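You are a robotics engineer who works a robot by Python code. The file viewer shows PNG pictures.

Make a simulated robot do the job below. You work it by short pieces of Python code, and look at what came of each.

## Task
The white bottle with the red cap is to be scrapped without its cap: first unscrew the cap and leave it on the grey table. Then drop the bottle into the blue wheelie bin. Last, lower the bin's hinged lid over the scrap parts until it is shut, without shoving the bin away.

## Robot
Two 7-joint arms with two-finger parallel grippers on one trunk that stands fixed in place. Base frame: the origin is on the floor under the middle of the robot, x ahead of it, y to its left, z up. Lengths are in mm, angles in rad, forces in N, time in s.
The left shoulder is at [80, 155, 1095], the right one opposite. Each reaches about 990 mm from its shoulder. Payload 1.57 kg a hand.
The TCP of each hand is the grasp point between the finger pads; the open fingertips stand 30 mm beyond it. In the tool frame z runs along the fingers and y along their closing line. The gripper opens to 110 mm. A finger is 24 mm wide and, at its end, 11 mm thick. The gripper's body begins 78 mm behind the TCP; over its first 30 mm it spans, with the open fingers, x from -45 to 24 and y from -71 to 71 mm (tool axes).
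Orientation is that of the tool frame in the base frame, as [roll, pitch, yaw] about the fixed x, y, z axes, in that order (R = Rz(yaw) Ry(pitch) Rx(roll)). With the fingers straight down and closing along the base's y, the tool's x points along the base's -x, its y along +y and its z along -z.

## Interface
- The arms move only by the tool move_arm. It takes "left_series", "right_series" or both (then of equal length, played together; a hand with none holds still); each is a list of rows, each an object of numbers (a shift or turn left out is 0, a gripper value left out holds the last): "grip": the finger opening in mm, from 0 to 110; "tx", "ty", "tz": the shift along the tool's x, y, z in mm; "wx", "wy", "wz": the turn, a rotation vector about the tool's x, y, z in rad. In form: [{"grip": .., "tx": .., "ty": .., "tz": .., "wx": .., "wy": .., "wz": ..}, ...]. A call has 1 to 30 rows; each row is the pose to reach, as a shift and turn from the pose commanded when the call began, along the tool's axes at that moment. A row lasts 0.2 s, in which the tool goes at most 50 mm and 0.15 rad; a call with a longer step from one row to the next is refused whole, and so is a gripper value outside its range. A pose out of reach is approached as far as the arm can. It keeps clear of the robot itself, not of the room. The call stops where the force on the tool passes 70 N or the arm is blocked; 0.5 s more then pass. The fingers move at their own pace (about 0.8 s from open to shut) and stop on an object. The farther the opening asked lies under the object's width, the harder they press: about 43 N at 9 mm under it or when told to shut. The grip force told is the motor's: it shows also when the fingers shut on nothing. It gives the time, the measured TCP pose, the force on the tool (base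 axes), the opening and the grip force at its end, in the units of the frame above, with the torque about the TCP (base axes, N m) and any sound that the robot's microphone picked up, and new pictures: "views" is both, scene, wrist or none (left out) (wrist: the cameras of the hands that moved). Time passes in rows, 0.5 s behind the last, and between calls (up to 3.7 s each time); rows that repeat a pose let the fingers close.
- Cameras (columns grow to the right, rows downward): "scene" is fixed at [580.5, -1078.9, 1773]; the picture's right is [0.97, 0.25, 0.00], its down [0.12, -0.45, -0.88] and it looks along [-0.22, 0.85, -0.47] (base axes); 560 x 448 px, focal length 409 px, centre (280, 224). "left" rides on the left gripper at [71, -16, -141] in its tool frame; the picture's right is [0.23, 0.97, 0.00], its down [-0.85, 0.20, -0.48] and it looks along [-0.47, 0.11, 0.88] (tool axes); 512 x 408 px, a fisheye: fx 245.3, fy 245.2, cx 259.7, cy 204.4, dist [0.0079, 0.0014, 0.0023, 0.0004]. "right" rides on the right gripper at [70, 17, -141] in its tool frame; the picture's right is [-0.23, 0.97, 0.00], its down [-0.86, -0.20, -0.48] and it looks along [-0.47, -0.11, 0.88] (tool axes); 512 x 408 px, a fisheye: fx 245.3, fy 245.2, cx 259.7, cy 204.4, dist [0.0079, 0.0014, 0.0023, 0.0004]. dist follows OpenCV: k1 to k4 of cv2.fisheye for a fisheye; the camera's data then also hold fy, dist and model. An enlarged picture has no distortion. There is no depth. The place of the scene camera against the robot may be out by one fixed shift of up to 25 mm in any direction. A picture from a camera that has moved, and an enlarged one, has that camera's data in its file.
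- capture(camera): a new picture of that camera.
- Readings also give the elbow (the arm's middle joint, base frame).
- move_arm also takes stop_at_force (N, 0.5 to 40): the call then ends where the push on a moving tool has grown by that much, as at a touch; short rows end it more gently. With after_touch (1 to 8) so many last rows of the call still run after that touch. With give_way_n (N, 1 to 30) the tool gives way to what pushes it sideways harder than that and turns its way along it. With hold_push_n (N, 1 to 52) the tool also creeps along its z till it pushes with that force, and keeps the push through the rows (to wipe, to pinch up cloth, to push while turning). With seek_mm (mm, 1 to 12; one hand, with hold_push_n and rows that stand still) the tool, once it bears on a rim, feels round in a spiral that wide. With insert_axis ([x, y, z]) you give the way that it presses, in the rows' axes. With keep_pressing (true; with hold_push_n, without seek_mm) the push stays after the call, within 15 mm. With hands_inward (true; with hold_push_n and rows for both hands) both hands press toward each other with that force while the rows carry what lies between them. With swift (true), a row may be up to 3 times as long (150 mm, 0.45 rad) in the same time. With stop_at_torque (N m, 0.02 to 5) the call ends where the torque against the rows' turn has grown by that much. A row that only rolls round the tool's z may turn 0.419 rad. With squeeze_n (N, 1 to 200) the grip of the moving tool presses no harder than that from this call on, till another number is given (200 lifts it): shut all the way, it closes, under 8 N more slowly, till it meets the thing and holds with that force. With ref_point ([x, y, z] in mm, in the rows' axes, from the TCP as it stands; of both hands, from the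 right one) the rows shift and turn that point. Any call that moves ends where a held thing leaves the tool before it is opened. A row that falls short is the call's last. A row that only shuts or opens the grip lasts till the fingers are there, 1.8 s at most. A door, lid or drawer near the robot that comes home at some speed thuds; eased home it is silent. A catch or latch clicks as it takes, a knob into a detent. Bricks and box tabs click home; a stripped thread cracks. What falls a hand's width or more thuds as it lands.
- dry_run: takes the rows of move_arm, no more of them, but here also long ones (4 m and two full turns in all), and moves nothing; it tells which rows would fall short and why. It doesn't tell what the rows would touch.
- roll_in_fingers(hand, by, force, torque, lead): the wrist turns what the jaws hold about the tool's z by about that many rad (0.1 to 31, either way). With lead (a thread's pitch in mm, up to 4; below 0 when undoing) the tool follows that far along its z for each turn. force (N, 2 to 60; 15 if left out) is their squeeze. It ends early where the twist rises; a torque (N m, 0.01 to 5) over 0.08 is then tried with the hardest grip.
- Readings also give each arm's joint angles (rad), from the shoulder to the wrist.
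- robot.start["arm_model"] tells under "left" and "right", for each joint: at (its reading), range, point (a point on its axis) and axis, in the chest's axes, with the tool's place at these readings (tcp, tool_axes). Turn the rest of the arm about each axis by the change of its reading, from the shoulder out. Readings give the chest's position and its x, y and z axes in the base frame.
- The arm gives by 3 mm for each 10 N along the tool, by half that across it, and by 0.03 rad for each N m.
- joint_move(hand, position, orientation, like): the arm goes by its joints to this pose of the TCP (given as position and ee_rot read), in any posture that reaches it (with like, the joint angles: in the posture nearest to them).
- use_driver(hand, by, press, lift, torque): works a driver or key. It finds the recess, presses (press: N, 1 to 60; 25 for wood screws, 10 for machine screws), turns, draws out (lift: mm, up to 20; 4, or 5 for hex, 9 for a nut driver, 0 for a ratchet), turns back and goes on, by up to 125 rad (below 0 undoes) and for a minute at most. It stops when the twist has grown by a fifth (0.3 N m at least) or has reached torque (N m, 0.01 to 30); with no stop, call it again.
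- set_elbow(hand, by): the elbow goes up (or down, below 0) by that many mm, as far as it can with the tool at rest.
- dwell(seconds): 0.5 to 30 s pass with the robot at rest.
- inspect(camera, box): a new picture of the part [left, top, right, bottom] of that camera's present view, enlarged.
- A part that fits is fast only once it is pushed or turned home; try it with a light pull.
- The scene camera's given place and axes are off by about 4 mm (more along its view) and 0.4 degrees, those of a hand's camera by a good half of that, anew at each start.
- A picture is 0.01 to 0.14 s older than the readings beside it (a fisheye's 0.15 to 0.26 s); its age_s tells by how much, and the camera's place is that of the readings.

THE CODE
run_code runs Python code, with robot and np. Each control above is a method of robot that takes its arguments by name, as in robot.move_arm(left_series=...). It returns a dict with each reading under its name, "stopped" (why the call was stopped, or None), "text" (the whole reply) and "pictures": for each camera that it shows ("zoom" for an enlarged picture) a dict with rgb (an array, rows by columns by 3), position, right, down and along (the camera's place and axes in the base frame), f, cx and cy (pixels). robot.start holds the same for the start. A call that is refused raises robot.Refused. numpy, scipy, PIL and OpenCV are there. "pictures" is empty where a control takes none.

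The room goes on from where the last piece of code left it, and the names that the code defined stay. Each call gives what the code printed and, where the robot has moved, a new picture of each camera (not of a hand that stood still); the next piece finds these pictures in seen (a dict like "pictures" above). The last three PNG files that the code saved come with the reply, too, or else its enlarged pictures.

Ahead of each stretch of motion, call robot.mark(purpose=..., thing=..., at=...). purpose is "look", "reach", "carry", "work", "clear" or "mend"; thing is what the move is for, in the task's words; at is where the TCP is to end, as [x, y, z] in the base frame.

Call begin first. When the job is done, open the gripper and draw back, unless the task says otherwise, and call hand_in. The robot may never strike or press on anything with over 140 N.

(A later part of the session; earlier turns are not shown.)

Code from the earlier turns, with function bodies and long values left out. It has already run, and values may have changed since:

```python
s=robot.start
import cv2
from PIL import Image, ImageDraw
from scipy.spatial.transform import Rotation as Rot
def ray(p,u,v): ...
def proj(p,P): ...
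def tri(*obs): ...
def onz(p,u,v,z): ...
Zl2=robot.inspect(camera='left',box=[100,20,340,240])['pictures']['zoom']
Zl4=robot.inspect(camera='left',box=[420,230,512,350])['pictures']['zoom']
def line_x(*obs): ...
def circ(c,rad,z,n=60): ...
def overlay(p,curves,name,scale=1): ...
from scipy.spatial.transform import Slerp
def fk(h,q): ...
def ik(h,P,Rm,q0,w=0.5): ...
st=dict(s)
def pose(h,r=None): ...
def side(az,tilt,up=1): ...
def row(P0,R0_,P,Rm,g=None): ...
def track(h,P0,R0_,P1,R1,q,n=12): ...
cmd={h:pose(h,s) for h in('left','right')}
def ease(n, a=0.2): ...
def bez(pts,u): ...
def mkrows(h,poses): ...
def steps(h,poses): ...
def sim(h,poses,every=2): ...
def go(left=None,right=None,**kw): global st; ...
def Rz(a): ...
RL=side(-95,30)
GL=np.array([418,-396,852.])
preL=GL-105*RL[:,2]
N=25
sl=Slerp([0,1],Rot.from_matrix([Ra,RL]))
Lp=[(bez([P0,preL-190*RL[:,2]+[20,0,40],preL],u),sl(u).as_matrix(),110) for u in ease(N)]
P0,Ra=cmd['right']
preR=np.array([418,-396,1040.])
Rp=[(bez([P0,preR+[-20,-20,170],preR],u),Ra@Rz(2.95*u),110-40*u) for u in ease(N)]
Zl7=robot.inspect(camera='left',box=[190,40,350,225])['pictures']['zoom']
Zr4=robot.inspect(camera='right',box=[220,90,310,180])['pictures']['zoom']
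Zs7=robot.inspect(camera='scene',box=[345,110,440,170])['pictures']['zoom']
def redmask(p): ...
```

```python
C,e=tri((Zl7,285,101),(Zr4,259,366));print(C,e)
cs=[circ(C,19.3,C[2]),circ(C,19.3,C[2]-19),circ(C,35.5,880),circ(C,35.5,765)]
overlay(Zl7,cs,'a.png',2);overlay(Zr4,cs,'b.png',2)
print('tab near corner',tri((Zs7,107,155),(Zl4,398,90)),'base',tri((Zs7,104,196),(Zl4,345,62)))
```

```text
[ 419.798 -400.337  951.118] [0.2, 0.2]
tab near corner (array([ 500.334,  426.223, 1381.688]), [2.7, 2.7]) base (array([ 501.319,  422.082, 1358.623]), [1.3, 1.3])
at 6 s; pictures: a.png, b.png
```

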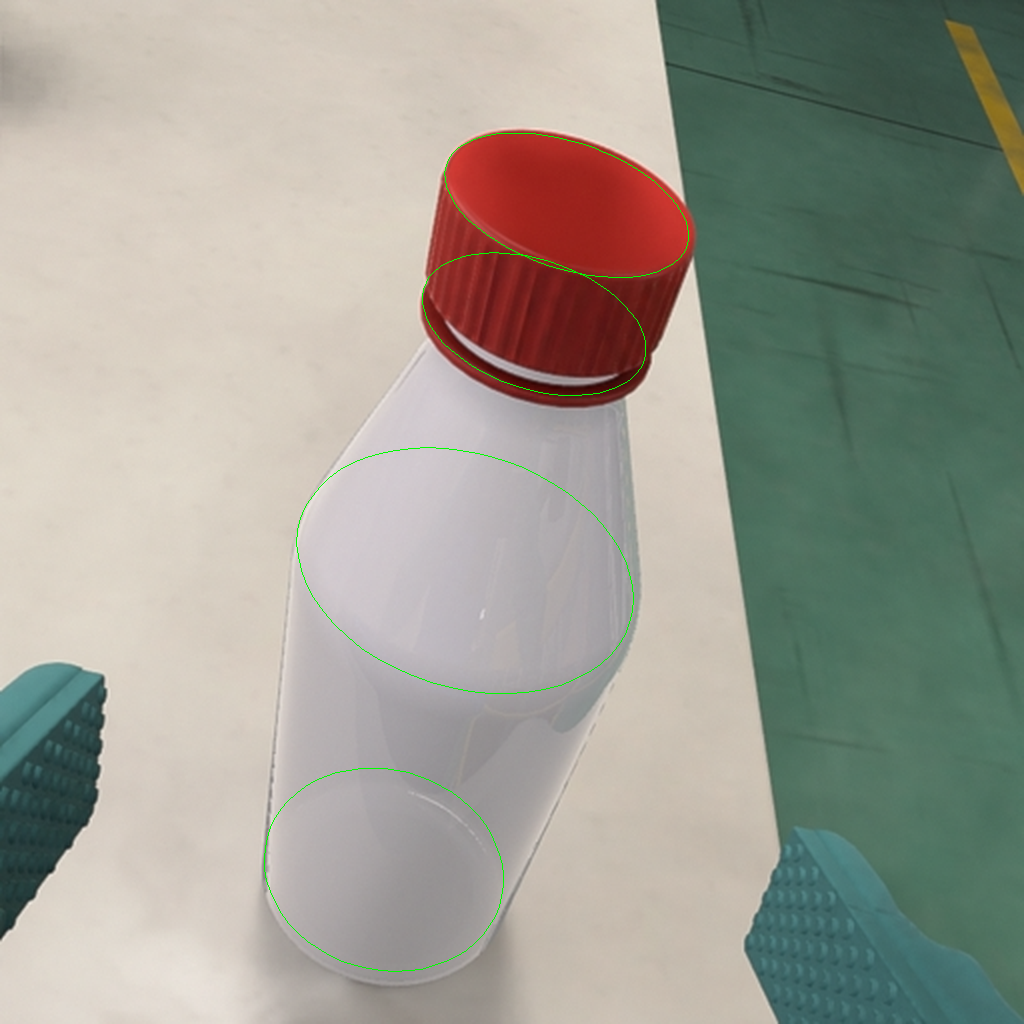

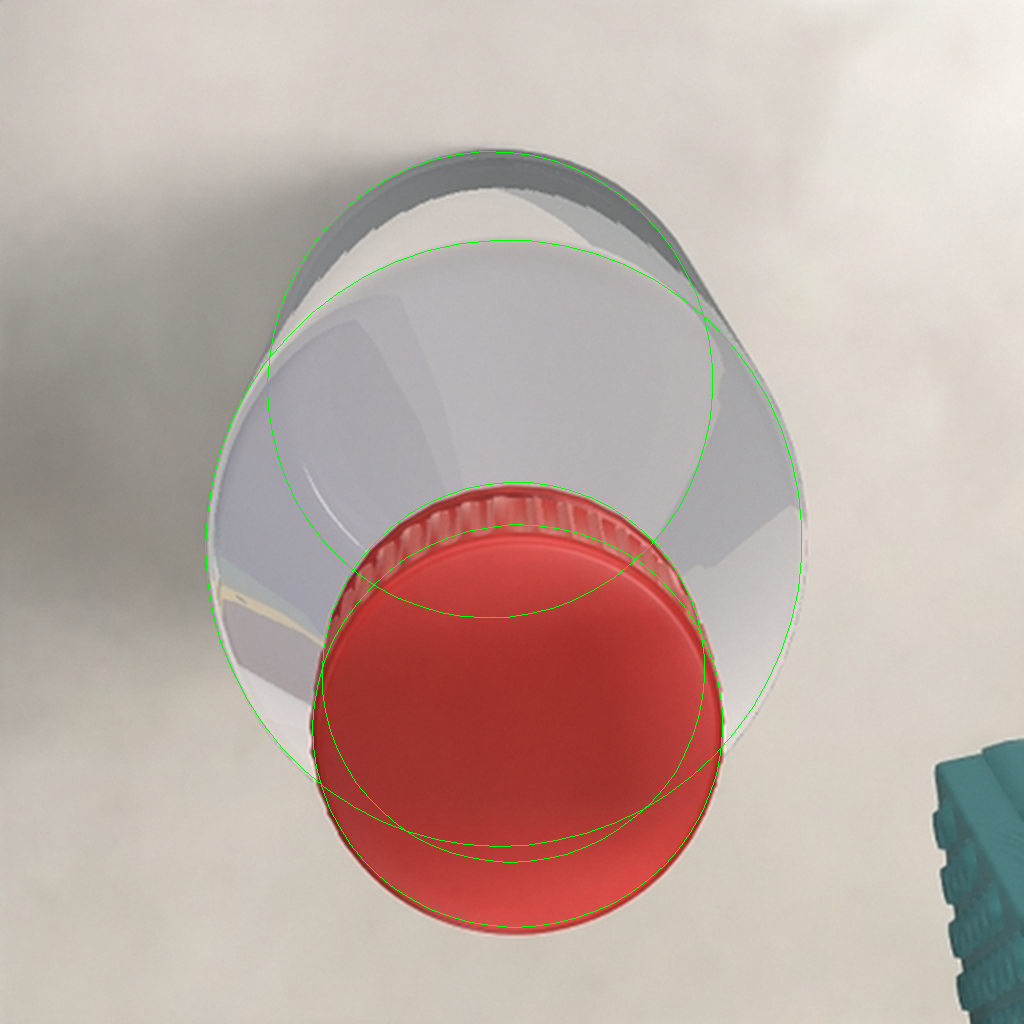

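```python
def off(h): return cmd[h][0]-pose(h)[0]
GL=np.array([419.8,-400.3,850.]);T=GL+off('left')
P0,Ra=cmd['left']
Lp=[(P0+(T-P0)*u,Ra,110) for u in ease(6,0.35)]+[(T,Ra,110),(T,Ra,0)]
robot.mark(purpose='reach',thing='white bottle',at=GL.tolist())
r=go(Lp,squeeze_n=45)
Zr5=robot.inspect(camera='right',box=[220,90,310,180])['pictures']['zoom']
R2=robot.capture(camera='right')['pictures']['right']
Image.fromarray(R2['rgb']).save('a.png');Image.fromarray(Zr5['rgb']).save('b.png')
print(redmask(Zr5)[1:])
```

```text
clock: 9.1
left_position: [420.2, -400.5, 848.4]
left_ee_rot: [-3.141, -1.044, -1.655]
left_contact_force: [-0.1, 0.1, -0.4]
left_mean force: [0.29, -0.07, 0.08]
left_moment: [0.05, 0.0, 0.03]
left_gripper_width: 66.9
left_grip_force: 40.0
left_joint angles: [-0.363, 1.15, 0.471, 1.845, 2.037, 0.421, -0.028]
left_elbow: [421.3, 28.6, 1243.4]
right_position: [416.8, -395.0, 1039.7]
right_ee_rot: [-3.141, 0.003, 0.194]
right_contact_force: [0.4, -0.7, -0.5]
right_mean force: [-0.04, 0.15, -0.12]
right_moment: [0.0, -0.03, -0.03]
right_gripper_width: 70.1
right_grip_force: 0.0
right_joint angles: [0.665, 0.108, 0.12, 2.049, -0.192, 0.909, 2.517]
right_elbow: [147.9, -261.1, 1466.9]
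left joints allow a turn about the tool's z of: [3.491, -4.014]
chest position: [82.8, -0.4, 1095.2]
chest axes: [[1.0, 0.0, -0.003], [0.0, 1.0, 0.0014], [0.003, -0.0014, 1.0]]
(array([261.407, 358.384]), array([  160,   249,   205,   219, 35417], dtype=int32))
at 9 s; pictures: scene, left, a.png, b.png
```

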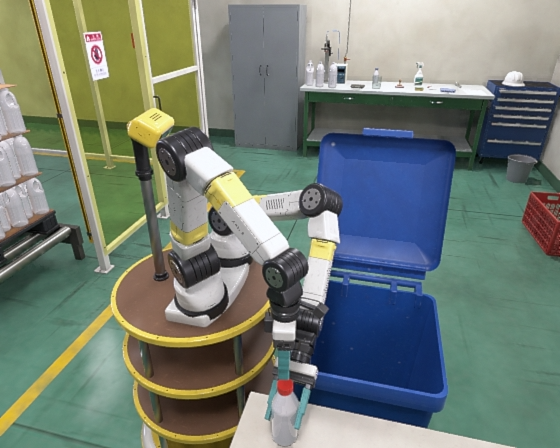

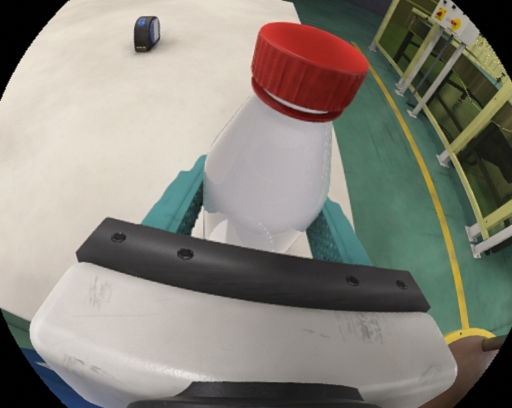

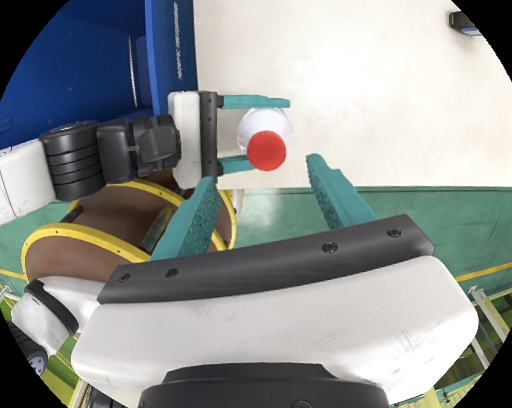

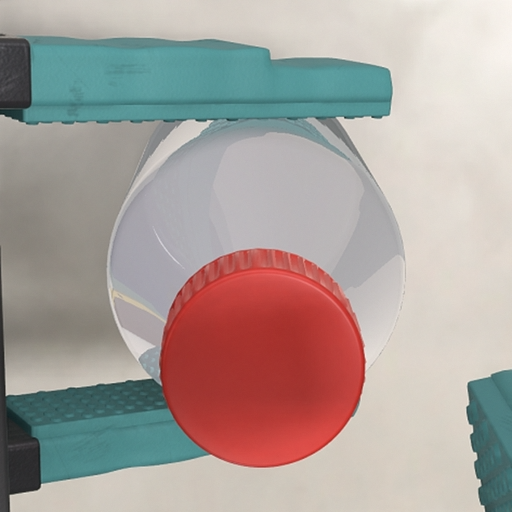

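```python
L2=seen['left']
C2,e=tri((L2,315,46.5),(Zr5,262.5,367));print(C2,e,onz(Zr5,262.5,367,951))
GR=np.array([419.7,-401,936+30.]);T=GR+off('right')
P0,Ra=cmd['right']
Rp=[(bez([P0,T+[0,0,37],T],u),Ra,70-14*u) for u in ease(5,0.35)]
robot.mark(purpose='reach',thing='red cap',at=GR.tolist())
r=go(right=Rp)
L3=robot.capture(camera='left')['pictures']['left']
Zl8=robot.inspect(camera='left',box=[220,0,400,140])['pictures']['zoom']
Zr6=robot.inspect(camera='right',box=[190,110,340,230])['pictures']['zoom']
Zs8=robot.inspect(camera='scene',box=[240,355,335,448])['pictures']['zoom']
```

```text
[ 420.027 -401.005  950.458] [0.3, 0.3] [ 419.924 -400.956  951.   ]
clock: 10.5
left_position: [420.1, -400.5, 848.5]
left_ee_rot: [-3.141, -1.044, -1.655]
left_contact_force: [-0.2, -0.1, 0.1]
left_moment: [0.01, 0.0, -0.01]
left_gripper_width: 66.9
left_grip_force: 40.3
left_joint angles: [-0.363, 1.15, 0.471, 1.845, 2.039, 0.421, -0.03]
left_elbow: [421.3, 28.6, 1243.4]
right_position: [417.4, -400.4, 965.6]
right_ee_rot: [3.139, 0.001, 0.194]
right_contact_force: [0.0, -0.2, -0.1]
right_moment: [0.04, 0.02, -0.01]
right_gripper_width: 57.0
right_grip_force: 0.1
right_joint angles: [0.719, 0.237, 0.152, 2.126, -0.265, 0.709, 2.573]
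right_elbow: [183.2, -293.8, 1452.0]
right joints allow a turn about the tool's z of: [0.524, -6.283]
chest position: [82.9, -0.5, 1095.2]
chest axes: [[1.0, 0.0, -0.003], [0.0, 1.0, 0.0015], [0.003, -0.0015, 1.0]]
at 11 s; pictures: scene, right, 041_zoom.png, 042_zoom.png, 043_zoom.png
```

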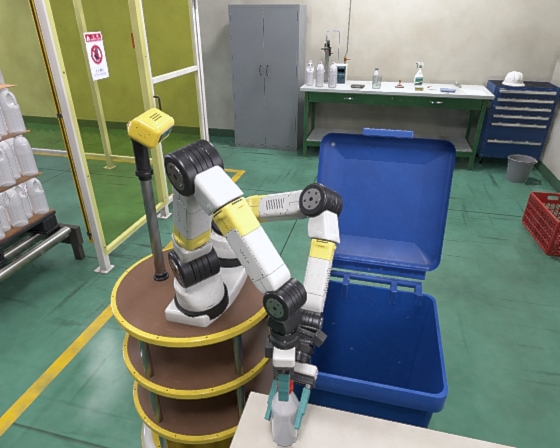

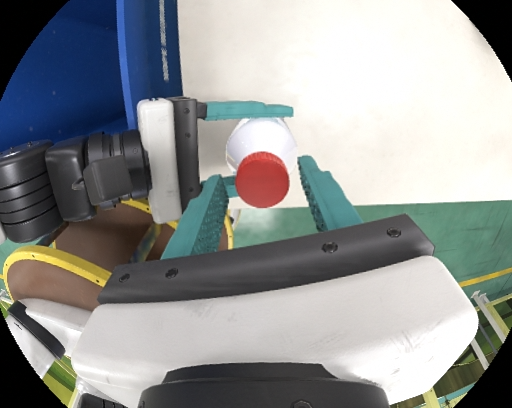

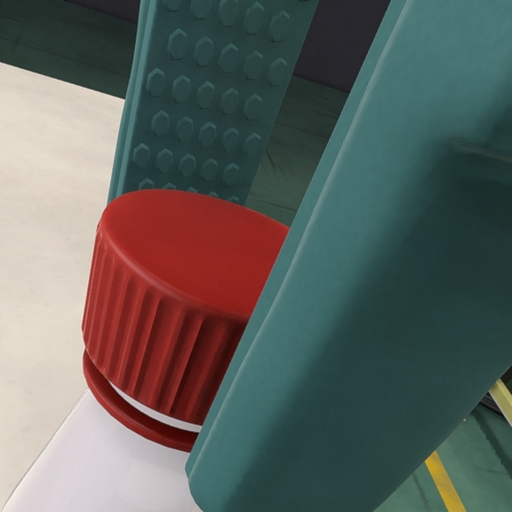

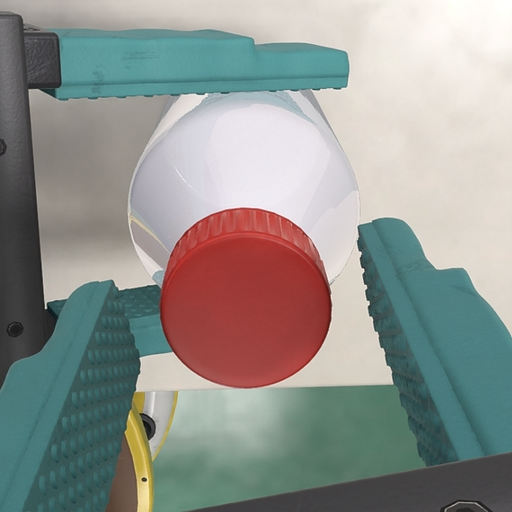

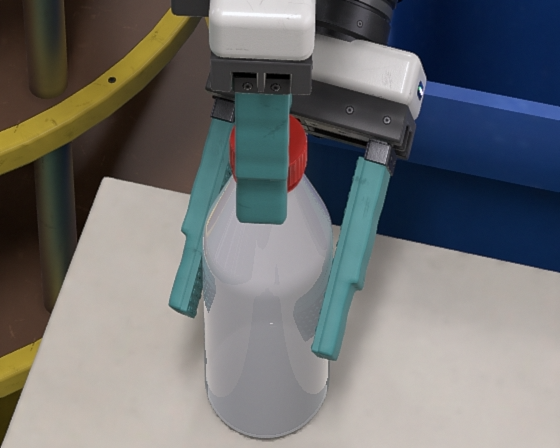

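```python
P,Rm=pose('right')
def fing(P,Rm,w):
    out=[]
    for sg in(1,-1):
        out.append(np.array([P+Rm@np.array(q) for q in[(12,sg*w/2,-20),(12,sg*w/2,30),(-12,sg*w/2,30),(-12,sg*w/2,-20)]]))
    return out
cs=fing(P,Rm,57)+[circ(C2,19.5,950.7),circ(C2,19.5,935),circ(C2,19.5,932)]
overlay(Zl8,cs,'a.png',1);overlay(Zr6,cs,'b.png',2)
print(tri((Zl8,187,472),(Zr6,113,281)))
```

```text
(array([ 422.647, -370.185,  935.433]), [0.2, 0.2])
at 11 s; pictures: a.png, b.png
```

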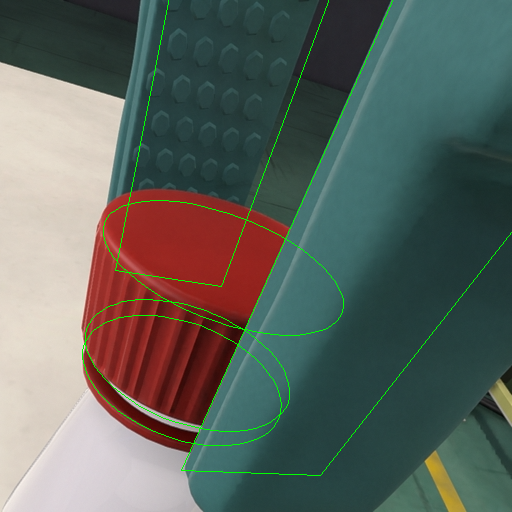

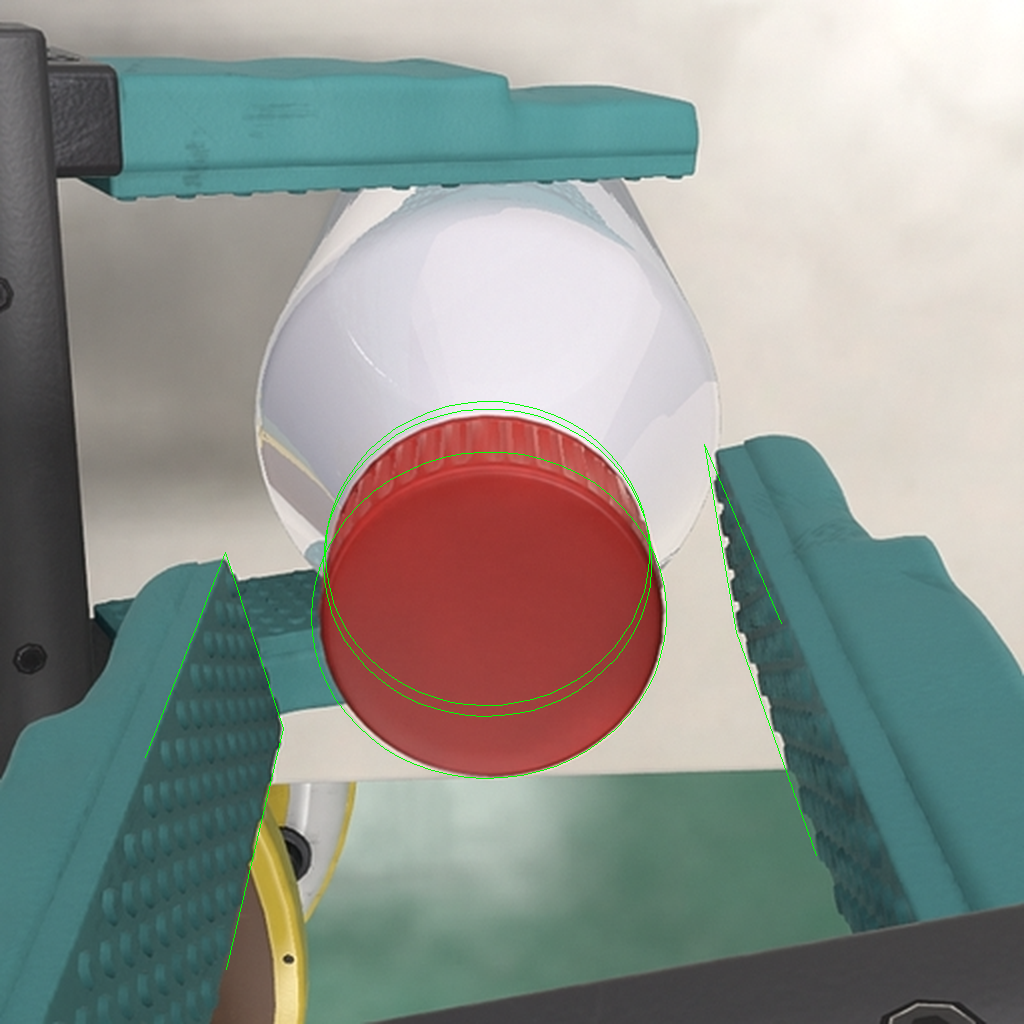

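```python
P0,Ra=cmd['right'];T=P0+[2.1,-0.7,0.2]
robot.mark(purpose='work',thing='red cap',at=[419.6,-401,968.5])
r=go(right=[(T,Ra,50),(T,Ra,0)],squeeze_n=45)
if np.linalg.norm(r['right_contact_force'])<12 and 30<r['right_gripper_width']<42:
    A=5.2
    Rp=[(T+[0,0,3*A*u/(2*np.pi)],Ra@Rz(-A*u),0) for u in ease(18,0.25)]
    print(steps('right',Rp))
    try:
        r=go(right=Rp,stop_at_torque=2.5)
    except robot.Refused as ex:
        print('refused',ex)
    Zl9=robot.inspect(camera='left',box=[200,0,400,160])['pictures']['zoom']
```

```text
clock: 11.8
left_position: [420.0, -400.8, 848.5]
left_ee_rot: [3.14, -1.039, -1.655]
left_contact_force: [0.4, -1.8, 0.8]
left_moment: [0.09, 0.0, 0.0]
left_gripper_width: 66.9
left_grip_force: 39.7
left_joint angles: [-0.363, 1.15, 0.473, 1.843, 2.037, 0.415, -0.024]
left_elbow: [422.4, 29.9, 1246.8]
right_position: [421.0, -401.4, 967.2]
right_ee_rot: [-3.138, 0.001, 0.194]
right_contact_force: [0.9, 0.6, -0.6]
right_moment: [0.02, 0.01, -0.04]
right_gripper_width: 37.0
right_grip_force: 42.7
right_joint angles: [0.719, 0.244, 0.154, 2.112, -0.26, 0.719, 2.566]
right_elbow: [182.0, -295.0, 1448.3]
right joints allow a turn about the tool's z of: [0.524, -6.283]
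chest position: [82.9, -0.5, 1095.2]
chest axes: [[1.0, 0.0, -0.003], [0.0, 1.0, 0.0015], [0.003, -0.0015, 1.0]]
(np.float64(0.2), 0.385)
clock: 15.7
left_position: [420.0, -400.6, 848.5]
left_ee_rot: [3.139, -1.042, -1.653]
left_contact_force: [-0.4, -0.7, 1.6]
left_moment: [0.02, 0.0, -0.01]
left_gripper_width: 66.9
left_grip_force: 40.0
left_joint angles: [-0.361, 1.15, 0.473, 1.845, 2.035, 0.417, -0.024]
left_elbow: [424.4, 28.1, 1246.7]
right_position: [420.6, -401.7, 969.1]
right_ee_rot: [3.14, 0.006, -0.894]
right_contact_force: [-0.2, -0.3, 0.6]
right_moment: [0.02, 0.01, 0.03]
right_gripper_width: 37.0
right_grip_force: 41.9
right_joint angles: [1.55, 0.494, 1.201, 2.108, -0.78, 0.937, -2.147]
right_elbow: [124.4, -403.2, 1398.0]
right joints allow a turn about the tool's z of: [5.76, -1.222]
chest position: [82.9, -0.7, 1094.7]
chest axes: [[1.0, 0.0, -0.0029], [0.0, 1.0, 0.0017], [0.0029, -0.0017, 1.0]]
at 16 s; pictures: scene, right, 047_zoom.png
```

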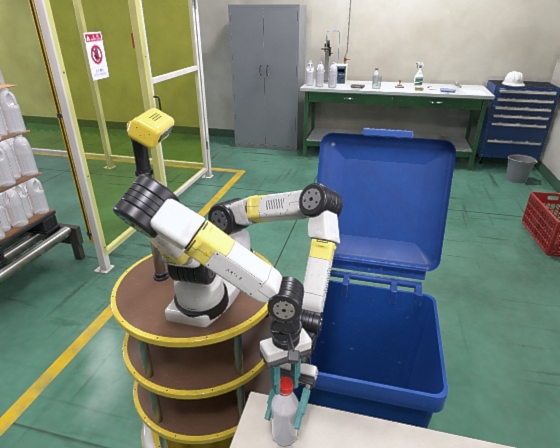

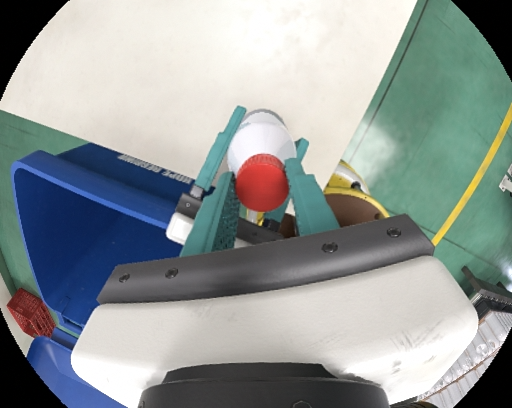

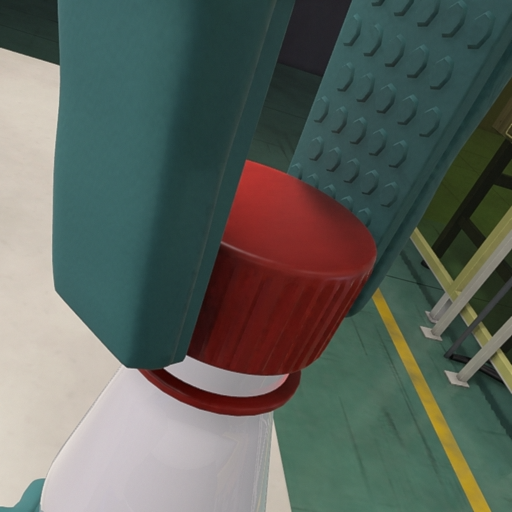

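```python
P0,Ra=cmd['right']
robot.mark(purpose='work',thing='red cap',at=[420,-401,975])
Rp=[(P0+[0,0,dz],Ra@Rz(-a),0) for dz,a in[(0.1,0.15),(0.2,0.35),(0.8,0.5),(2,0.55),(3.3,0.55),(4.6,0.55)]]
r=go(right=Rp,stop_at_force=6)
Zl9=robot.inspect(camera='left',box=[200,0,400,160])['pictures']['zoom']
```

```text
clock: 17.4
left_position: [420.1, -400.4, 848.4]
left_ee_rot: [3.142, -1.043, -1.655]
left_contact_force: [0.1, 0.6, -0.7]
left_moment: [0.0, -0.01, 0.02]
left_gripper_width: 66.9
left_grip_force: 40.6
left_joint angles: [-0.361, 1.15, 0.471, 1.845, 2.037, 0.421, -0.028]
left_elbow: [424.4, 28.1, 1246.7]
right_position: [421.4, -402.2, 973.5]
right_ee_rot: [-3.141, -0.001, -0.341]
right_contact_force: [-0.1, -0.1, 0.5]
right_moment: [0.0, 0.0, 0.0]
right_gripper_width: 37.0
right_grip_force: 42.7
right_joint angles: [1.618, 0.581, 1.335, 2.108, -0.874, 1.023, -2.615]
right_elbow: [106.4, -427.1, 1379.3]
right joints allow a turn about the tool's z of: [6.283, -0.698]
chest position: [82.9, -0.7, 1094.7]
chest axes: [[1.0, 0.0, -0.0029], [0.0, 1.0, 0.0017], [0.0029, -0.0017, 1.0]]
at 17 s; pictures: scene, right, 050_zoom.png
```

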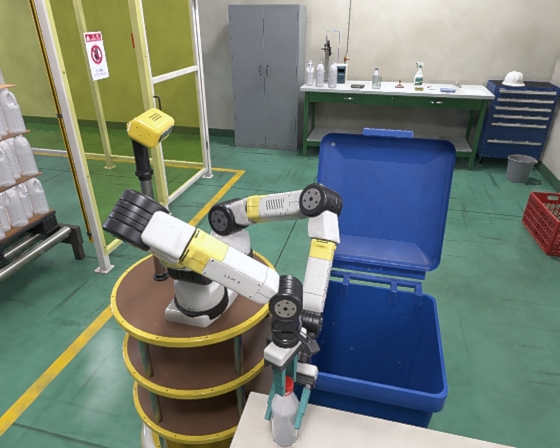

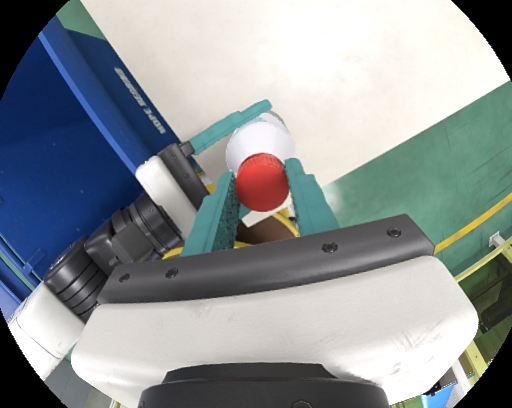

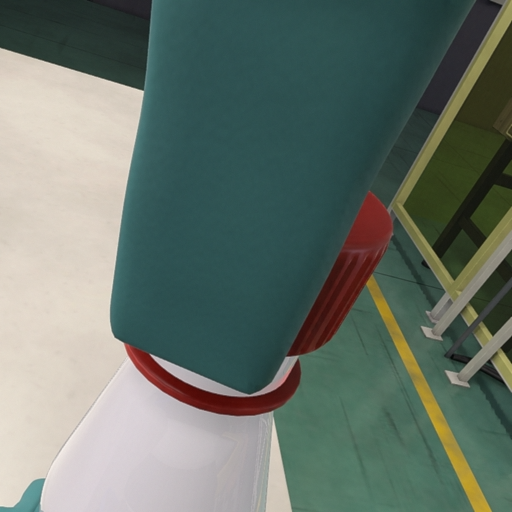

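```python
# table height from the bottle's foot
for z in (756,758,760,762,764):
    q=onz(Zl7,203,492,z);print(z,np.hypot(q[0]-C[0],q[1]-C[1]))
P0,Ra=cmd['right'];up=P0+[0,0,22];T=np.array([435,-600,806.])
Rp=[(P0+[0,0,8],Ra,0),(up,Ra,0)]
us=np.linspace(0,1,400);curve=np.array([bez([up,up+[0,0,70],[435,-600,1040],T],u) for u in us])
sarc=np.r_[0,np.cumsum(np.linalg.norm(np.diff(curve,axis=0),axis=1))];sarc/=sarc[-1]
sp=np.array([20,26,32,36,38,38,38,36,30,22,12,5.]);sp=np.cumsum(sp)/sp.sum()
for u in sp: Rp.append((np.array([np.interp(u,sarc,curve[:,k]) for k in range(3)]),Ra@Rz(1.23*u),0))
print(steps('right',Rp));print(np.array([p[0] for p in Rp]).round())
d=robot.dry_run(right_series=mkrows('right',Rp))['text'];print(d)
if 'every row' in d:
    robot.mark(purpose='carry',thing='red cap',at=[435,-600,792])
    r=go(right=Rp)
    L4=robot.capture(camera='left')['pictures']['left'];Image.fromarray(L4['rgb']).save('a.png')
```

```text
756 35.119494554015944
758 36.07686654063716
760 37.04210891531692
762 38.01462216357455
764 38.99386227890646
(np.float64(41.3), 0.14)
[[ 423. -403.  982.]
 [ 423. -403.  996.]
 [ 423. -410. 1016.]
 [ 425. -434. 1029.]
 [ 427. -469. 1027.]
 [ 429. -505. 1013.]
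 [ 431. -537.  987.]
 [ 433. -563.  955.]
 [ 434. -581.  918.]
 [ 435. -592.  881.]
 [ 435. -598.  848.]
 [ 435. -600.  824.]
 [ 435. -600.  811.]
 [ 435. -600.  806.]]
every row is in reach
clock: 20.5
left_position: [420.1, -400.5, 848.5]
left_ee_rot: [3.142, -1.043, -1.655]
left_contact_force: [-0.4, 0.0, 0.0]
left_moment: [0.03, 0.0, -0.01]
left_gripper_width: 66.9
left_grip_force: 40.1
left_joint angles: [-0.361, 1.15, 0.471, 1.847, 2.039, 0.421, -0.03]
left_elbow: [421.6, 29.1, 1244.4]
right_position: [432.6, -599.4, 806.7]
right_ee_rot: [3.139, 0.0, -1.566]
right_contact_force: [-0.3, -0.6, -0.1]
right_moment: [-0.04, 0.01, 0.0]
right_gripper_width: 37.0
right_grip_force: 43.2
right_joint angles: [1.403, 0.922, 0.773, 1.627, -0.97, 0.881, -1.792]
right_elbow: [160.5, -504.4, 1256.1]
right joints allow a turn about the tool's z of: [6.283, -1.396]
chest position: [83.1, -1.2, 1094.7]
chest axes: [[1.0, 0.0, -0.003], [0.0, 1.0, 0.0022], [0.003, -0.0022, 1.0]]
at 21 s; pictures: scene, right, a.png
```

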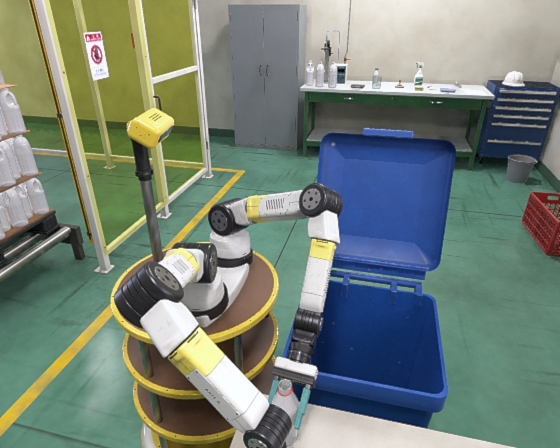

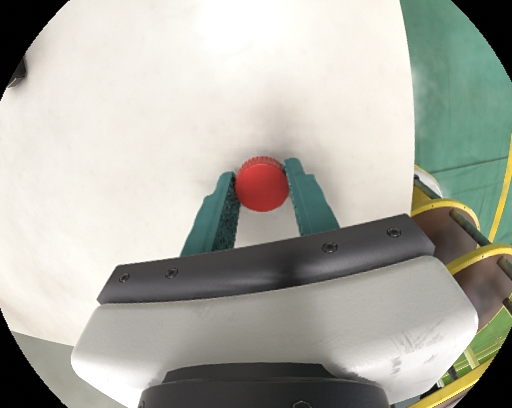

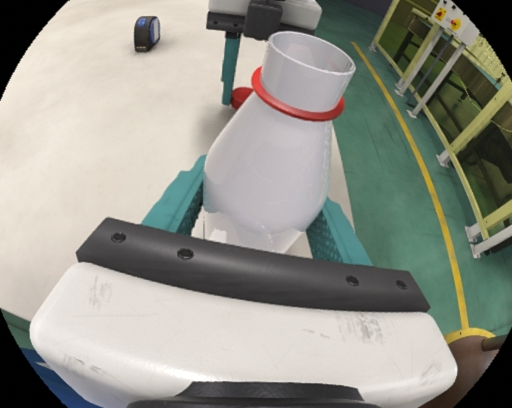

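```python
P0,Ra=cmd['right']
robot.mark(purpose='carry',thing='red cap',at=[433,-600,789])
r=go(right=[(P0-[0,0,d],Ra,0) for d in(5,9,12,14.5,17,19,21,23,25)],stop_at_force=3)
```

```text
clock: 22.3
left_position: [420.2, -400.5, 848.4]
left_ee_rot: [3.142, -1.043, -1.655]
left_contact_force: [-0.3, 0.1, 0.0]
left_moment: [-0.01, -0.02, -0.01]
left_gripper_width: 66.9
left_grip_force: 39.8
left_joint angles: [-0.361, 1.15, 0.471, 1.847, 2.037, 0.421, -0.028]
left_elbow: [421.6, 29.1, 1244.4]
right_position: [432.0, -598.5, 790.9]
right_ee_rot: [3.141, 0.002, -1.572]
right_contact_force: [1.1, -0.2, 0.2]
right_moment: [0.06, 0.0, 0.0]
right_gripper_width: 37.0
right_grip_force: 42.9
right_joint angles: [1.395, 0.946, 0.754, 1.621, -0.983, 0.855, -1.78]
right_elbow: [162.8, -510.7, 1249.5]
right joints allow a turn about the tool's z of: [6.283, -1.396]
chest position: [83.1, -1.2, 1094.7]
chest axes: [[1.0, 0.0, -0.003], [0.0, 1.0, 0.0022], [0.003, -0.0022, 1.0]]
stopped in row 6 (right hand): the force on the tool changed by as much as was asked; the commanded pose now lies on the row's line, as far along as the tool got
at 22 s; pictures: scene, right
```

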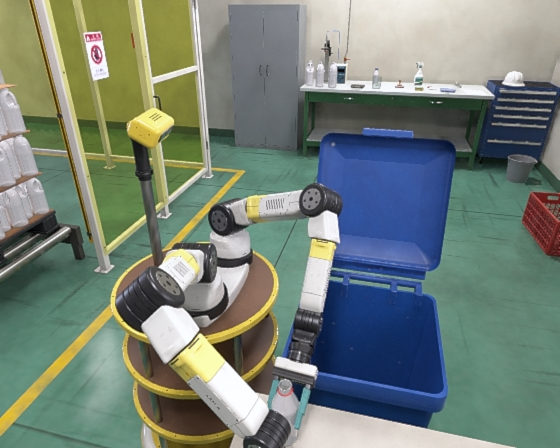

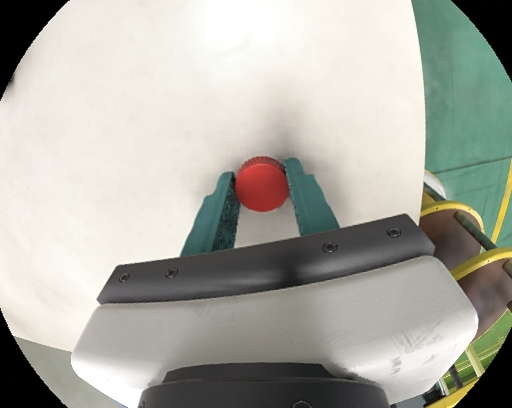

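```python
P0,Ra=cmd['right'];T=np.array([350,-690,1000.])
robot.mark(purpose='clear',thing='red cap',at=T.tolist())
Rp=[(P0,Ra,66)]+[(bez([P0,P0+[0,0,150],T],u),Ra,66) for u in ease(9,0.3)]
print(steps('right',Rp))
r=go(right=Rp)
Image.fromarray(Zl2['rgb'][200:350,245:395]).resize((900,900),Image.BICUBIC).save('a.png')
for z in(20,60,100):
    print(z,[onz(Zl2,*q,z).round()[:2] for q in[(301,299),(326,298),(273,213),(370,238),(349,337),(263,316)]])
```

```text
(np.float64(40.0), 0)
clock: 25.1
left_position: [420.1, -400.5, 848.4]
left_ee_rot: [3.142, -1.043, -1.655]
left_contact_force: [-0.5, 0.0, 0.0]
left_moment: [0.0, -0.01, -0.02]
left_gripper_width: 66.9
left_grip_force: 39.7
left_joint angles: [-0.361, 1.15, 0.473, 1.845, 2.035, 0.421, -0.028]
left_elbow: [421.6, 29.1, 1244.4]
right_position: [350.1, -690.1, 1000.6]
right_ee_rot: [3.141, 0.004, -1.57]
right_contact_force: [-0.3, 0.1, 1.0]
right_moment: [-0.02, 0.01, 0.03]
right_gripper_width: 66.1
right_grip_force: 0.1
right_joint angles: [1.655, 0.703, 0.962, 1.405, -0.705, 1.234, -2.204]
right_elbow: [88.9, -471.9, 1333.7]
right joints allow a turn about the tool's z of: [6.283, -0.873]
chest position: [83.1, -2.0, 1094.2]
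chest axes: [[1.0, 0.0001, -0.0027], [-0.0001, 1.0, 0.0023], [0.0027, -0.0023, 1.0]]
20 [array([685., -23.]), array([659.,  69.]), array([ 428., -160.]), array([426., 183.]), array([784., 186.]), array([ 780., -157.])]
60 [array([677., -19.]), array([653.,  71.]), array([ 428., -152.]), array([426., 182.]), array([774., 185.]), array([ 771., -149.])]
100 [array([670., -14.]), array([646.,  73.]), array([ 428., -144.]), array([426., 181.]), array([764., 184.]), array([ 761., -141.])]
at 25 s; pictures: scene, right, a.png
```

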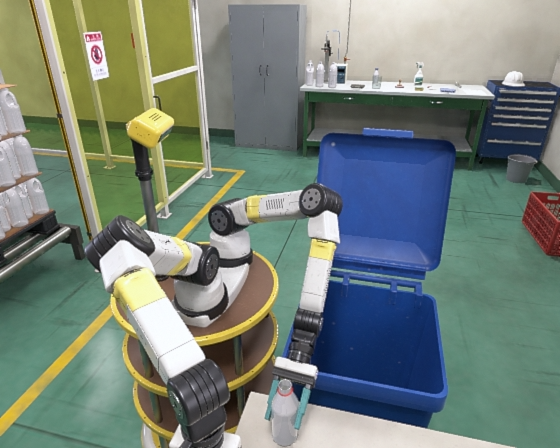

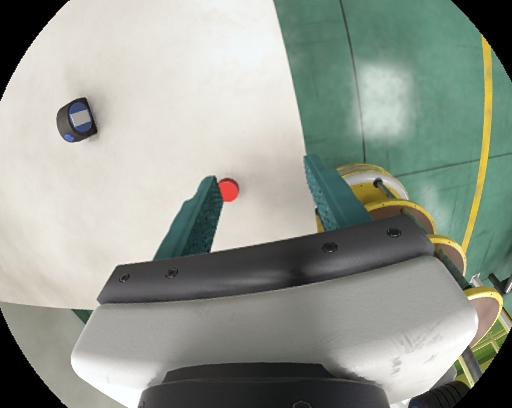

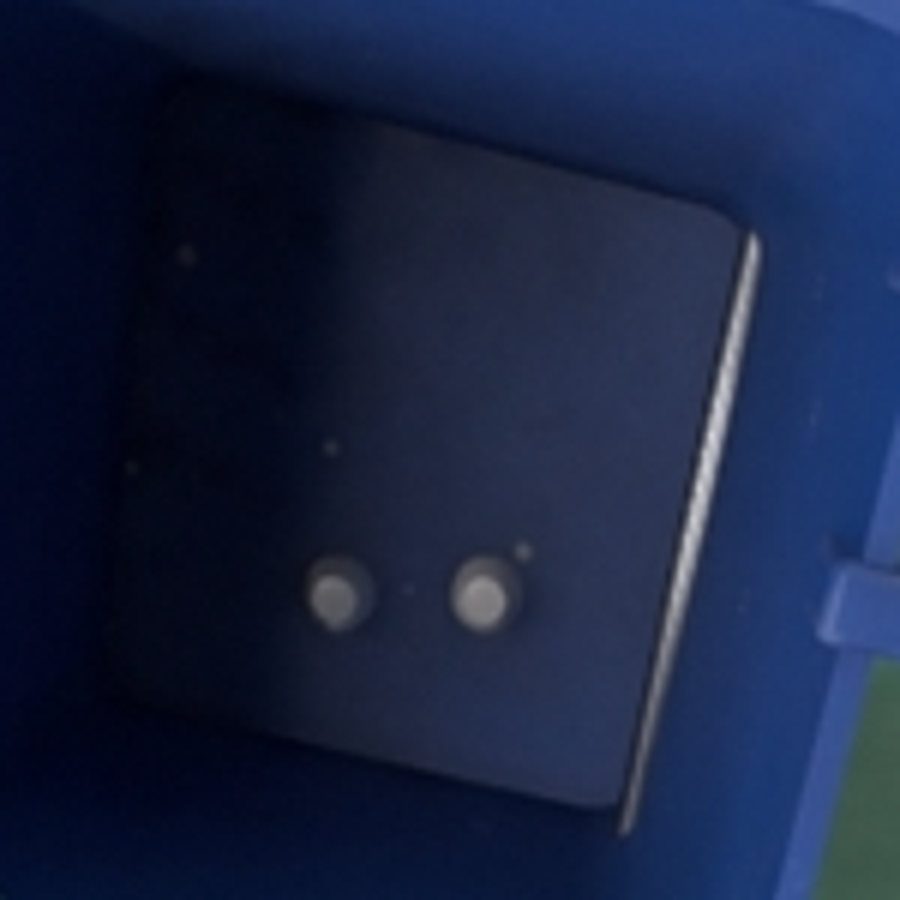

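```python
def arcpath(ctrl,us_):
    us=np.linspace(0,1,400);curve=np.array([bez(ctrl,u) for u in us])
    sarc=np.r_[0,np.cumsum(np.linalg.norm(np.diff(curve,axis=0),axis=1))];sarc/=sarc[-1]
    return [np.array([np.interp(u,sarc,curve[:,k]) for k in range(3)]) for u in us_]
P0,Ra=cmd['left'];T=np.array([490,-100,915.])
pp=arcpath([P0,P0+[0,0,190],T+[-10,-25,150],T],ease(14,0.25))
Lp=[(p,Ra,0) for p in pp]
print(steps('left',Lp));sim('left',Lp,1)
print(robot.dry_run(left_series=mkrows('left',Lp))['text'])
```

```text
(np.float64(42.6), 0)
0 [ 421. -402.  856.] [-0.35  1.15  0.49  1.83  2.    0.4   0.01] 0.0 elb [ 423.   33. 1245.] wr [ 439. -192.  977.]
1 [ 421. -400.  874.] [-0.34  1.11  0.51  1.85  1.98  0.38  0.04] 0.0 elb [ 420.   40. 1258.] wr [ 439. -190.  995.]
2 [ 423. -393.  904.] [-0.3   1.06  0.56  1.88  1.93  0.34  0.11] 0.0 elb [ 415.   57. 1277.] wr [ 441. -184. 1025.]
3 [ 426. -375.  940.] [-0.24  0.98  0.61  1.93  1.81  0.31  0.24] 0.0 elb [ 408.   86. 1302.] wr [ 445. -166. 1062.]
4 [ 433. -347.  971.] [-0.18  0.88  0.62  1.98  1.64  0.33  0.42] 0.0 elb [ 392.  112. 1331.] wr [ 451. -137. 1093.]
5 [ 440. -312.  994.] [-0.14  0.78  0.59  2.03  1.51  0.4   0.57] 0.0 elb [ 373.  135. 1358.] wr [ 459. -102. 1115.]
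6 [ 449. -272. 1008.] [-0.08  0.7   0.55  2.07  1.4   0.48  0.65] 0.0 elb [ 355.  158. 1376.] wr [ 467.  -63. 1129.]
7 [ 458. -231. 1012.] [-0.02  0.65  0.51  2.1   1.32  0.56  0.68] 0.0 elb [ 343.  179. 1387.] wr [ 476.  -21. 1134.]
8 [ 468. -190. 1007.] [0.05 0.62 0.47 2.12 1.26 0.63 0.68] 0.0 elb [ 337.  199. 1390.] wr [ 486.   20. 1128.]
9 [ 476. -151.  991.] [0.12 0.63 0.43 2.13 1.2  0.69 0.65] 0.0 elb [ 340.  216. 1384.] wr [ 495.   58. 1113.]
10 [ 484. -121.  964.] [0.17 0.68 0.39 2.13 1.17 0.71 0.58] 0.0 elb [ 353.  232. 1368.] wr [ 502.   88. 1086.]
11 [ 488. -106.  938.] [0.2  0.74 0.37 2.12 1.16 0.71 0.52] 0.0 elb [ 368.  241. 1350.] wr [ 506.  103. 1060.]
12 [ 490. -101.  921.] [0.21 0.78 0.36 2.11 1.16 0.7  0.49] 0.0 elb [ 377.  245. 1337.] wr [ 508.  109. 1042.]
13 [ 490. -100.  915.] [0.22 0.79 0.36 2.11 1.16 0.7  0.47] 0.0 elb [ 381.  246. 1332.] wr [ 508.  110. 1036.]
every row is in reach
at 25 s; pictures: scene
```

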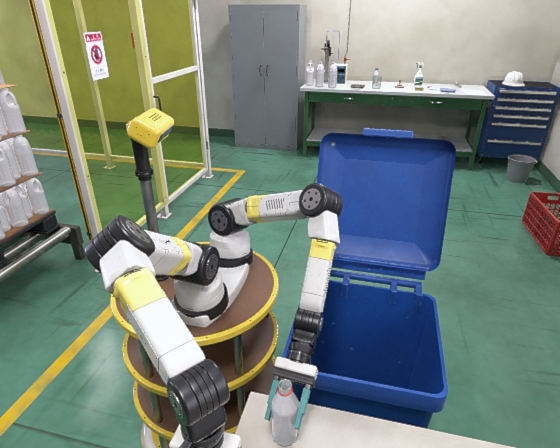

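```python
us=ease(14,0.25)
Lp=[(p,Rz(np.radians(14)*min(1,u*1.6))@Ra,0) for p,u in zip(pp,us)]
print(steps('left',Lp));sim('left',Lp,2)
d=robot.dry_run(left_series=mkrows('left',Lp))['text'];print(d)
if 'every row' in d:
    robot.mark(purpose='carry',thing='white bottle',at=T.tolist())
    r=go(Lp)
```

```text
(np.float64(42.6), 0.037)
1 [ 421. -400.  874.] [-0.36  1.1   0.49  1.86  2.05  0.4  -0.  ] 0.0 elb [ 416.   35. 1262.] wr [ 435. -190.  995.]
3 [ 426. -375.  940.] [-0.32  0.92  0.52  1.97  2.12  0.38  0.04] 0.0 elb [ 390.   67. 1321.] wr [ 427. -165. 1062.]
5 [ 440. -312.  994.] [-0.17  0.74  0.58  2.12  2.07  0.37  0.14] 0.0 elb [ 361.  129. 1370.] wr [ 425. -102. 1115.]
7 [ 458. -231. 1012.] [0.02 0.61 0.6  2.24 1.95 0.42 0.23] 0.0 elb [ 332.  188. 1396.] wr [ 428.  -23. 1134.]
9 [ 476. -151.  991.] [0.2  0.6  0.55 2.29 1.7  0.51 0.31] 0.0 elb [ 327.  233. 1392.] wr [ 444.   57. 1113.]
11 [ 488. -106.  938.] [0.27 0.71 0.47 2.28 1.63 0.56 0.2 ] 0.0 elb [ 356.  258. 1357.] wr [ 455.  102. 1060.]
13 [ 490. -100.  915.] [0.28 0.77 0.44 2.27 1.65 0.57 0.13] 0.0 elb [ 371.  263. 1338.] wr [ 457.  108. 1036.]
every row is in reach
clock: 28.2
left_position: [488.7, -98.0, 916.8]
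left_ee_rot: [-3.136, -1.044, -1.414]
left_contact_force: [-0.5, 0.1, -0.1]
left_moment: [0.04, 0.02, -0.02]
left_gripper_width: 66.9
left_grip_force: 40.0
left_joint angles: [0.314, 0.764, 0.473, 2.29, 1.665, 0.548, 0.098]
left_elbow: [368.5, 267.3, 1338.1]
right_position: [349.9, -690.4, 1000.5]
right_ee_rot: [3.14, 0.004, -1.572]
right_contact_force: [0.6, -0.3, -0.3]
right_moment: [-0.02, 0.0, 0.0]
right_gripper_width: 66.1
right_grip_force: 0.1
right_joint angles: [1.653, 0.705, 0.96, 1.4, -0.709, 1.234, -2.204]
right_elbow: [88.3, -467.6, 1329.8]
left joints allow a turn about the tool's z of: [3.142, -4.189]
chest position: [83.2, -2.8, 1094.4]
chest axes: [[1.0, 0.0001, -0.0027], [-0.0001, 1.0, 0.0013], [0.0027, -0.0013, 1.0]]
at 28 s; pictures: scene, left
```

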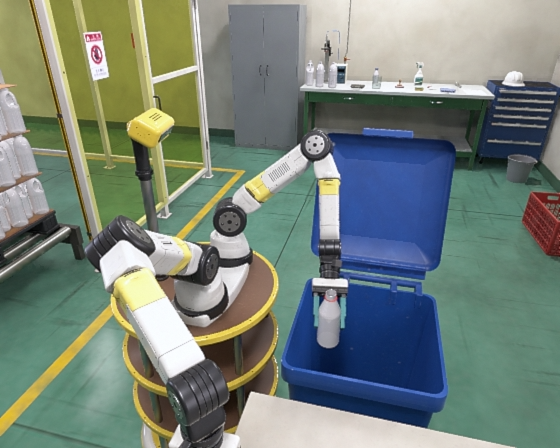

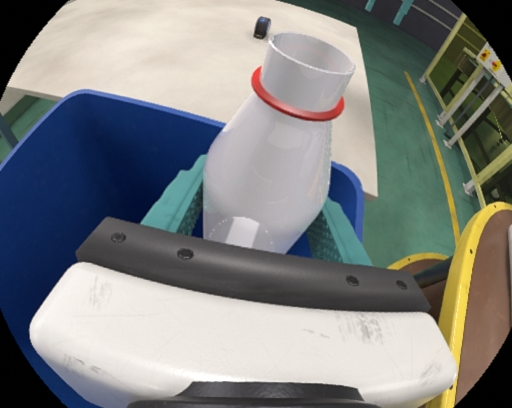

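```python
L5,S5=seen['left'],seen['scene']
P0,Ra=cmd['left']
robot.mark(purpose='clear',thing='white bottle',at=P0.tolist())
r=go([(P0,Ra,104)])
def lidR(psi,beta):
    psi=np.radians(psi);beta=np.radians(beta)
    ur=np.array([0,np.cos(psi),np.sin(psi)]);z=-(np.cos(beta)*ur-np.sin(beta)*np.array([1.,0,0]))
    y=np.array([0,np.sin(psi),-np.cos(psi)]);return np.c_[np.cross(y,z),y,z]
def lid_dist(p,phi,H=np.array([275,850.]),Lr=555,th=70):
    a=np.radians(phi);d=p[1:]-H;u=d@[np.cos(a),np.sin(a)];v=d@[np.sin(a),-np.cos(a)]
    return np.linalg.norm([max(350-p[0],0,p[0]-840),max(-u,0,u-Lr),max(-v,0,v-th)])
def clear(h,poses,phis):
    q=np.array(st[h+'_joint angles'])
    for i,((P,Rm,g),phi) in enumerate(zip(poses,phis)):
        q,e=ik(h,P,Rm,q);pts=fk(h,q)[2]
        el,wr=pts[3],pts[5]
        arm=min([lid_dist(el,phi)-65,lid_dist(wr,phi)-60]+[lid_dist(el+(wr-el)*t,phi)-55 for t in(.25,.5,.75)])
        body=min(lid_dist(P+Rm@np.array([x,y,z]),phi) for x,y,z in[(24,85,-78),(24,-85,-78),(-45,85,-78),(-45,-85,-78),(24,0,-78),(95,-16,-125)])
        tip=min(lid_dist(P+Rm@np.array([x,y,30]),phi) for x in(-12,12) for y in(-g/2-11,-g/2,g/2,g/2+11))
        print(i,P.round(),q.round(2),round(e,1),'elb',el.round(),'clr',round(arm),round(body),round(tip))
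RT=lidR(80,35);T=np.array([490,425,1455.])
us=ease(24,0.2);pp=arcpath([P0,[490,-90,1250],[480,170,1530],T],us);sl=Slerp([0,1],Rot.from_matrix([Ra,RT]))
Lp=[(p,sl(u).as_matrix(),104-44*u) for p,u in zip(pp,us)]
print(steps('left',Lp));clear('left',Lp,[74]*24)
print(robot.dry_run(left_series=mkrows('left',Lp))['text'])
```

```text
clock: 29.0
left_position: [488.5, -98.2, 917.2]
left_ee_rot: [-3.138, -1.042, -1.414]
left_contact_force: [0.5, -0.2, -0.1]
left_mean force: [-0.18, 0.03, -0.24]
left_moment: [-0.01, 0.0, 0.01]
left_gripper_width: 104.1
left_grip_force: 0.1
left_joint angles: [0.312, 0.763, 0.473, 2.29, 1.665, 0.546, 0.101]
left_elbow: [372.3, 270.4, 1340.9]
right_position: [349.9, -690.4, 1000.5]
right_ee_rot: [3.14, 0.002, -1.572]
right_contact_force: [-0.9, -0.1, -0.6]
right_mean force: [0.06, 0.31, 0.15]
right_moment: [0.0, -0.02, -0.02]
right_gripper_width: 66.1
right_grip_force: 0.0
right_joint angles: [1.653, 0.705, 0.96, 1.4, -0.709, 1.236, -2.204]
right_elbow: [88.3, -467.6, 1329.8]
left joints allow a turn about the tool's z of: [3.142, -4.189]
chest position: [83.2, -2.8, 1094.4]
chest axes: [[1.0, 0.0, -0.0026], [0.0, 1.0, 0.0013], [0.0026, -0.0013, 1.0]]
heard: thud
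(np.float64(44.8), 0.111)
0 [ 490. -100.  920.] [0.3  0.76 0.47 2.27 1.63 0.54 0.14] 0.0 elb [ 367.  268. 1340.] clr 77 282 388
1 [490. -99. 934.] [0.3  0.71 0.48 2.27 1.58 0.53 0.2 ] 0.0 elb [ 355.  263. 1355.] clr 85 288 390
2 [490. -97. 957.] [0.27 0.63 0.48 2.27 1.48 0.53 0.31] 0.0 elb [ 334.  255. 1379.] clr 101 296 394
3 [490. -94. 990.] [0.23 0.52 0.45 2.26 1.34 0.55 0.46] 0.0 elb [ 302.  242. 1408.] clr 126 308 401
4 [ 490.  -86. 1031.] [0.18 0.39 0.41 2.23 1.15 0.6  0.65] 0.0 elb [ 261.  228. 1437.] clr 160 310 401
5 [ 489.  -76. 1074.] [0.14 0.27 0.37 2.18 0.96 0.67 0.81] 0.0 elb [ 220.  219. 1457.] clr 188 308 396
6 [ 489.  -63. 1117.] [0.12 0.17 0.35 2.11 0.79 0.76 0.93] 0.0 elb [ 184.  215. 1470.] clr 201 303 389
7 [ 489.  -46. 1159.] [0.11 0.1  0.34 2.04 0.66 0.87 1.  ] 0.0 elb [ 155.  213. 1477.] clr 209 295 379
8 [ 488.  -27. 1199.] [0.12 0.04 0.33 1.95 0.56 0.98 1.03] 0.0 elb [ 132.  211. 1481.] clr 216 285 366
9 [ 488.   -6. 1238.] [ 0.13 -0.01  0.32  1.86  0.47  1.09  1.02] 0.0 elb [ 115.  210. 1483.] clr 220 273 350
10 [ 487.   19. 1276.] [ 0.14 -0.04  0.31  1.76  0.4   1.2   0.99] 0.0 elb [ 103.  209. 1484.] clr 223 259 332
11 [ 487.   46. 1311.] [ 0.15 -0.06  0.3   1.66  0.34  1.3   0.93] 0.0 elb [  96.  209. 1485.] clr 226 242 312
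12 [ 486.   76. 1345.] [ 0.17 -0.07  0.27  1.56  0.29  1.4   0.84] 0.0 elb [  92.  210. 1485.] clr 228 222 288
13 [ 486.  109. 1375.] [ 0.18 -0.07  0.25  1.45  0.25  1.48  0.74] 0.0 elb [  91.  211. 1485.] clr 229 200 262
14 [ 486.  145. 1402.] [ 0.21 -0.07  0.21  1.35  0.22  1.56  0.62] 0.0 elb [  93.  213. 1484.] clr 228 175 233
15 [ 486.  183. 1426.] [ 0.24 -0.06  0.17  1.25  0.19  1.62  0.48] 0.0 elb [  97.  215. 1484.] clr 225 153 201
16 [ 486.  223. 1444.] [ 0.27 -0.04  0.13  1.16  0.19  1.66  0.32] 0.0 elb [ 103.  219. 1483.] clr 220 139 167
17 [ 486.  266. 1458.] [ 0.32 -0.02  0.08  1.08  0.19  1.69  0.14] 0.0 elb [ 110.  225. 1481.] clr 212 130 129
18 [ 487.  310. 1466.] [ 0.37  0.    0.02  1.02  0.22  1.69 -0.04] 0.0 elb [ 117.  231. 1480.] clr 202 117 92
19 [ 488.  352. 1467.] [ 0.44  0.02 -0.03  0.98  0.27  1.67 -0.23] 0.0 elb [ 123.  239. 1477.] clr 190 116 60
20 [ 489.  384. 1464.] [ 0.49  0.04 -0.07  0.97  0.31  1.65 -0.37] 0.0 elb [ 127.  245. 1475.] clr 180 122 41
21 [ 489.  407. 1460.] [ 0.53  0.05 -0.1   0.97  0.35  1.63 -0.48] 0.0 elb [ 129.  250. 1474.] clr 172 125 39
22 [ 490.  421. 1456.] [ 0.55  0.06 -0.11  0.98  0.38  1.61 -0.54] 0.0 elb [ 130.  253. 1473.] clr 168 123 40
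23 [ 490.  425. 1455.] [ 0.56  0.06 -0.12  0.98  0.38  1.6  -0.56] 0.0 elb [ 131.  254. 1473.] clr 166 121 40
every row is in reach
at 29 s; pictures: scene, left
```

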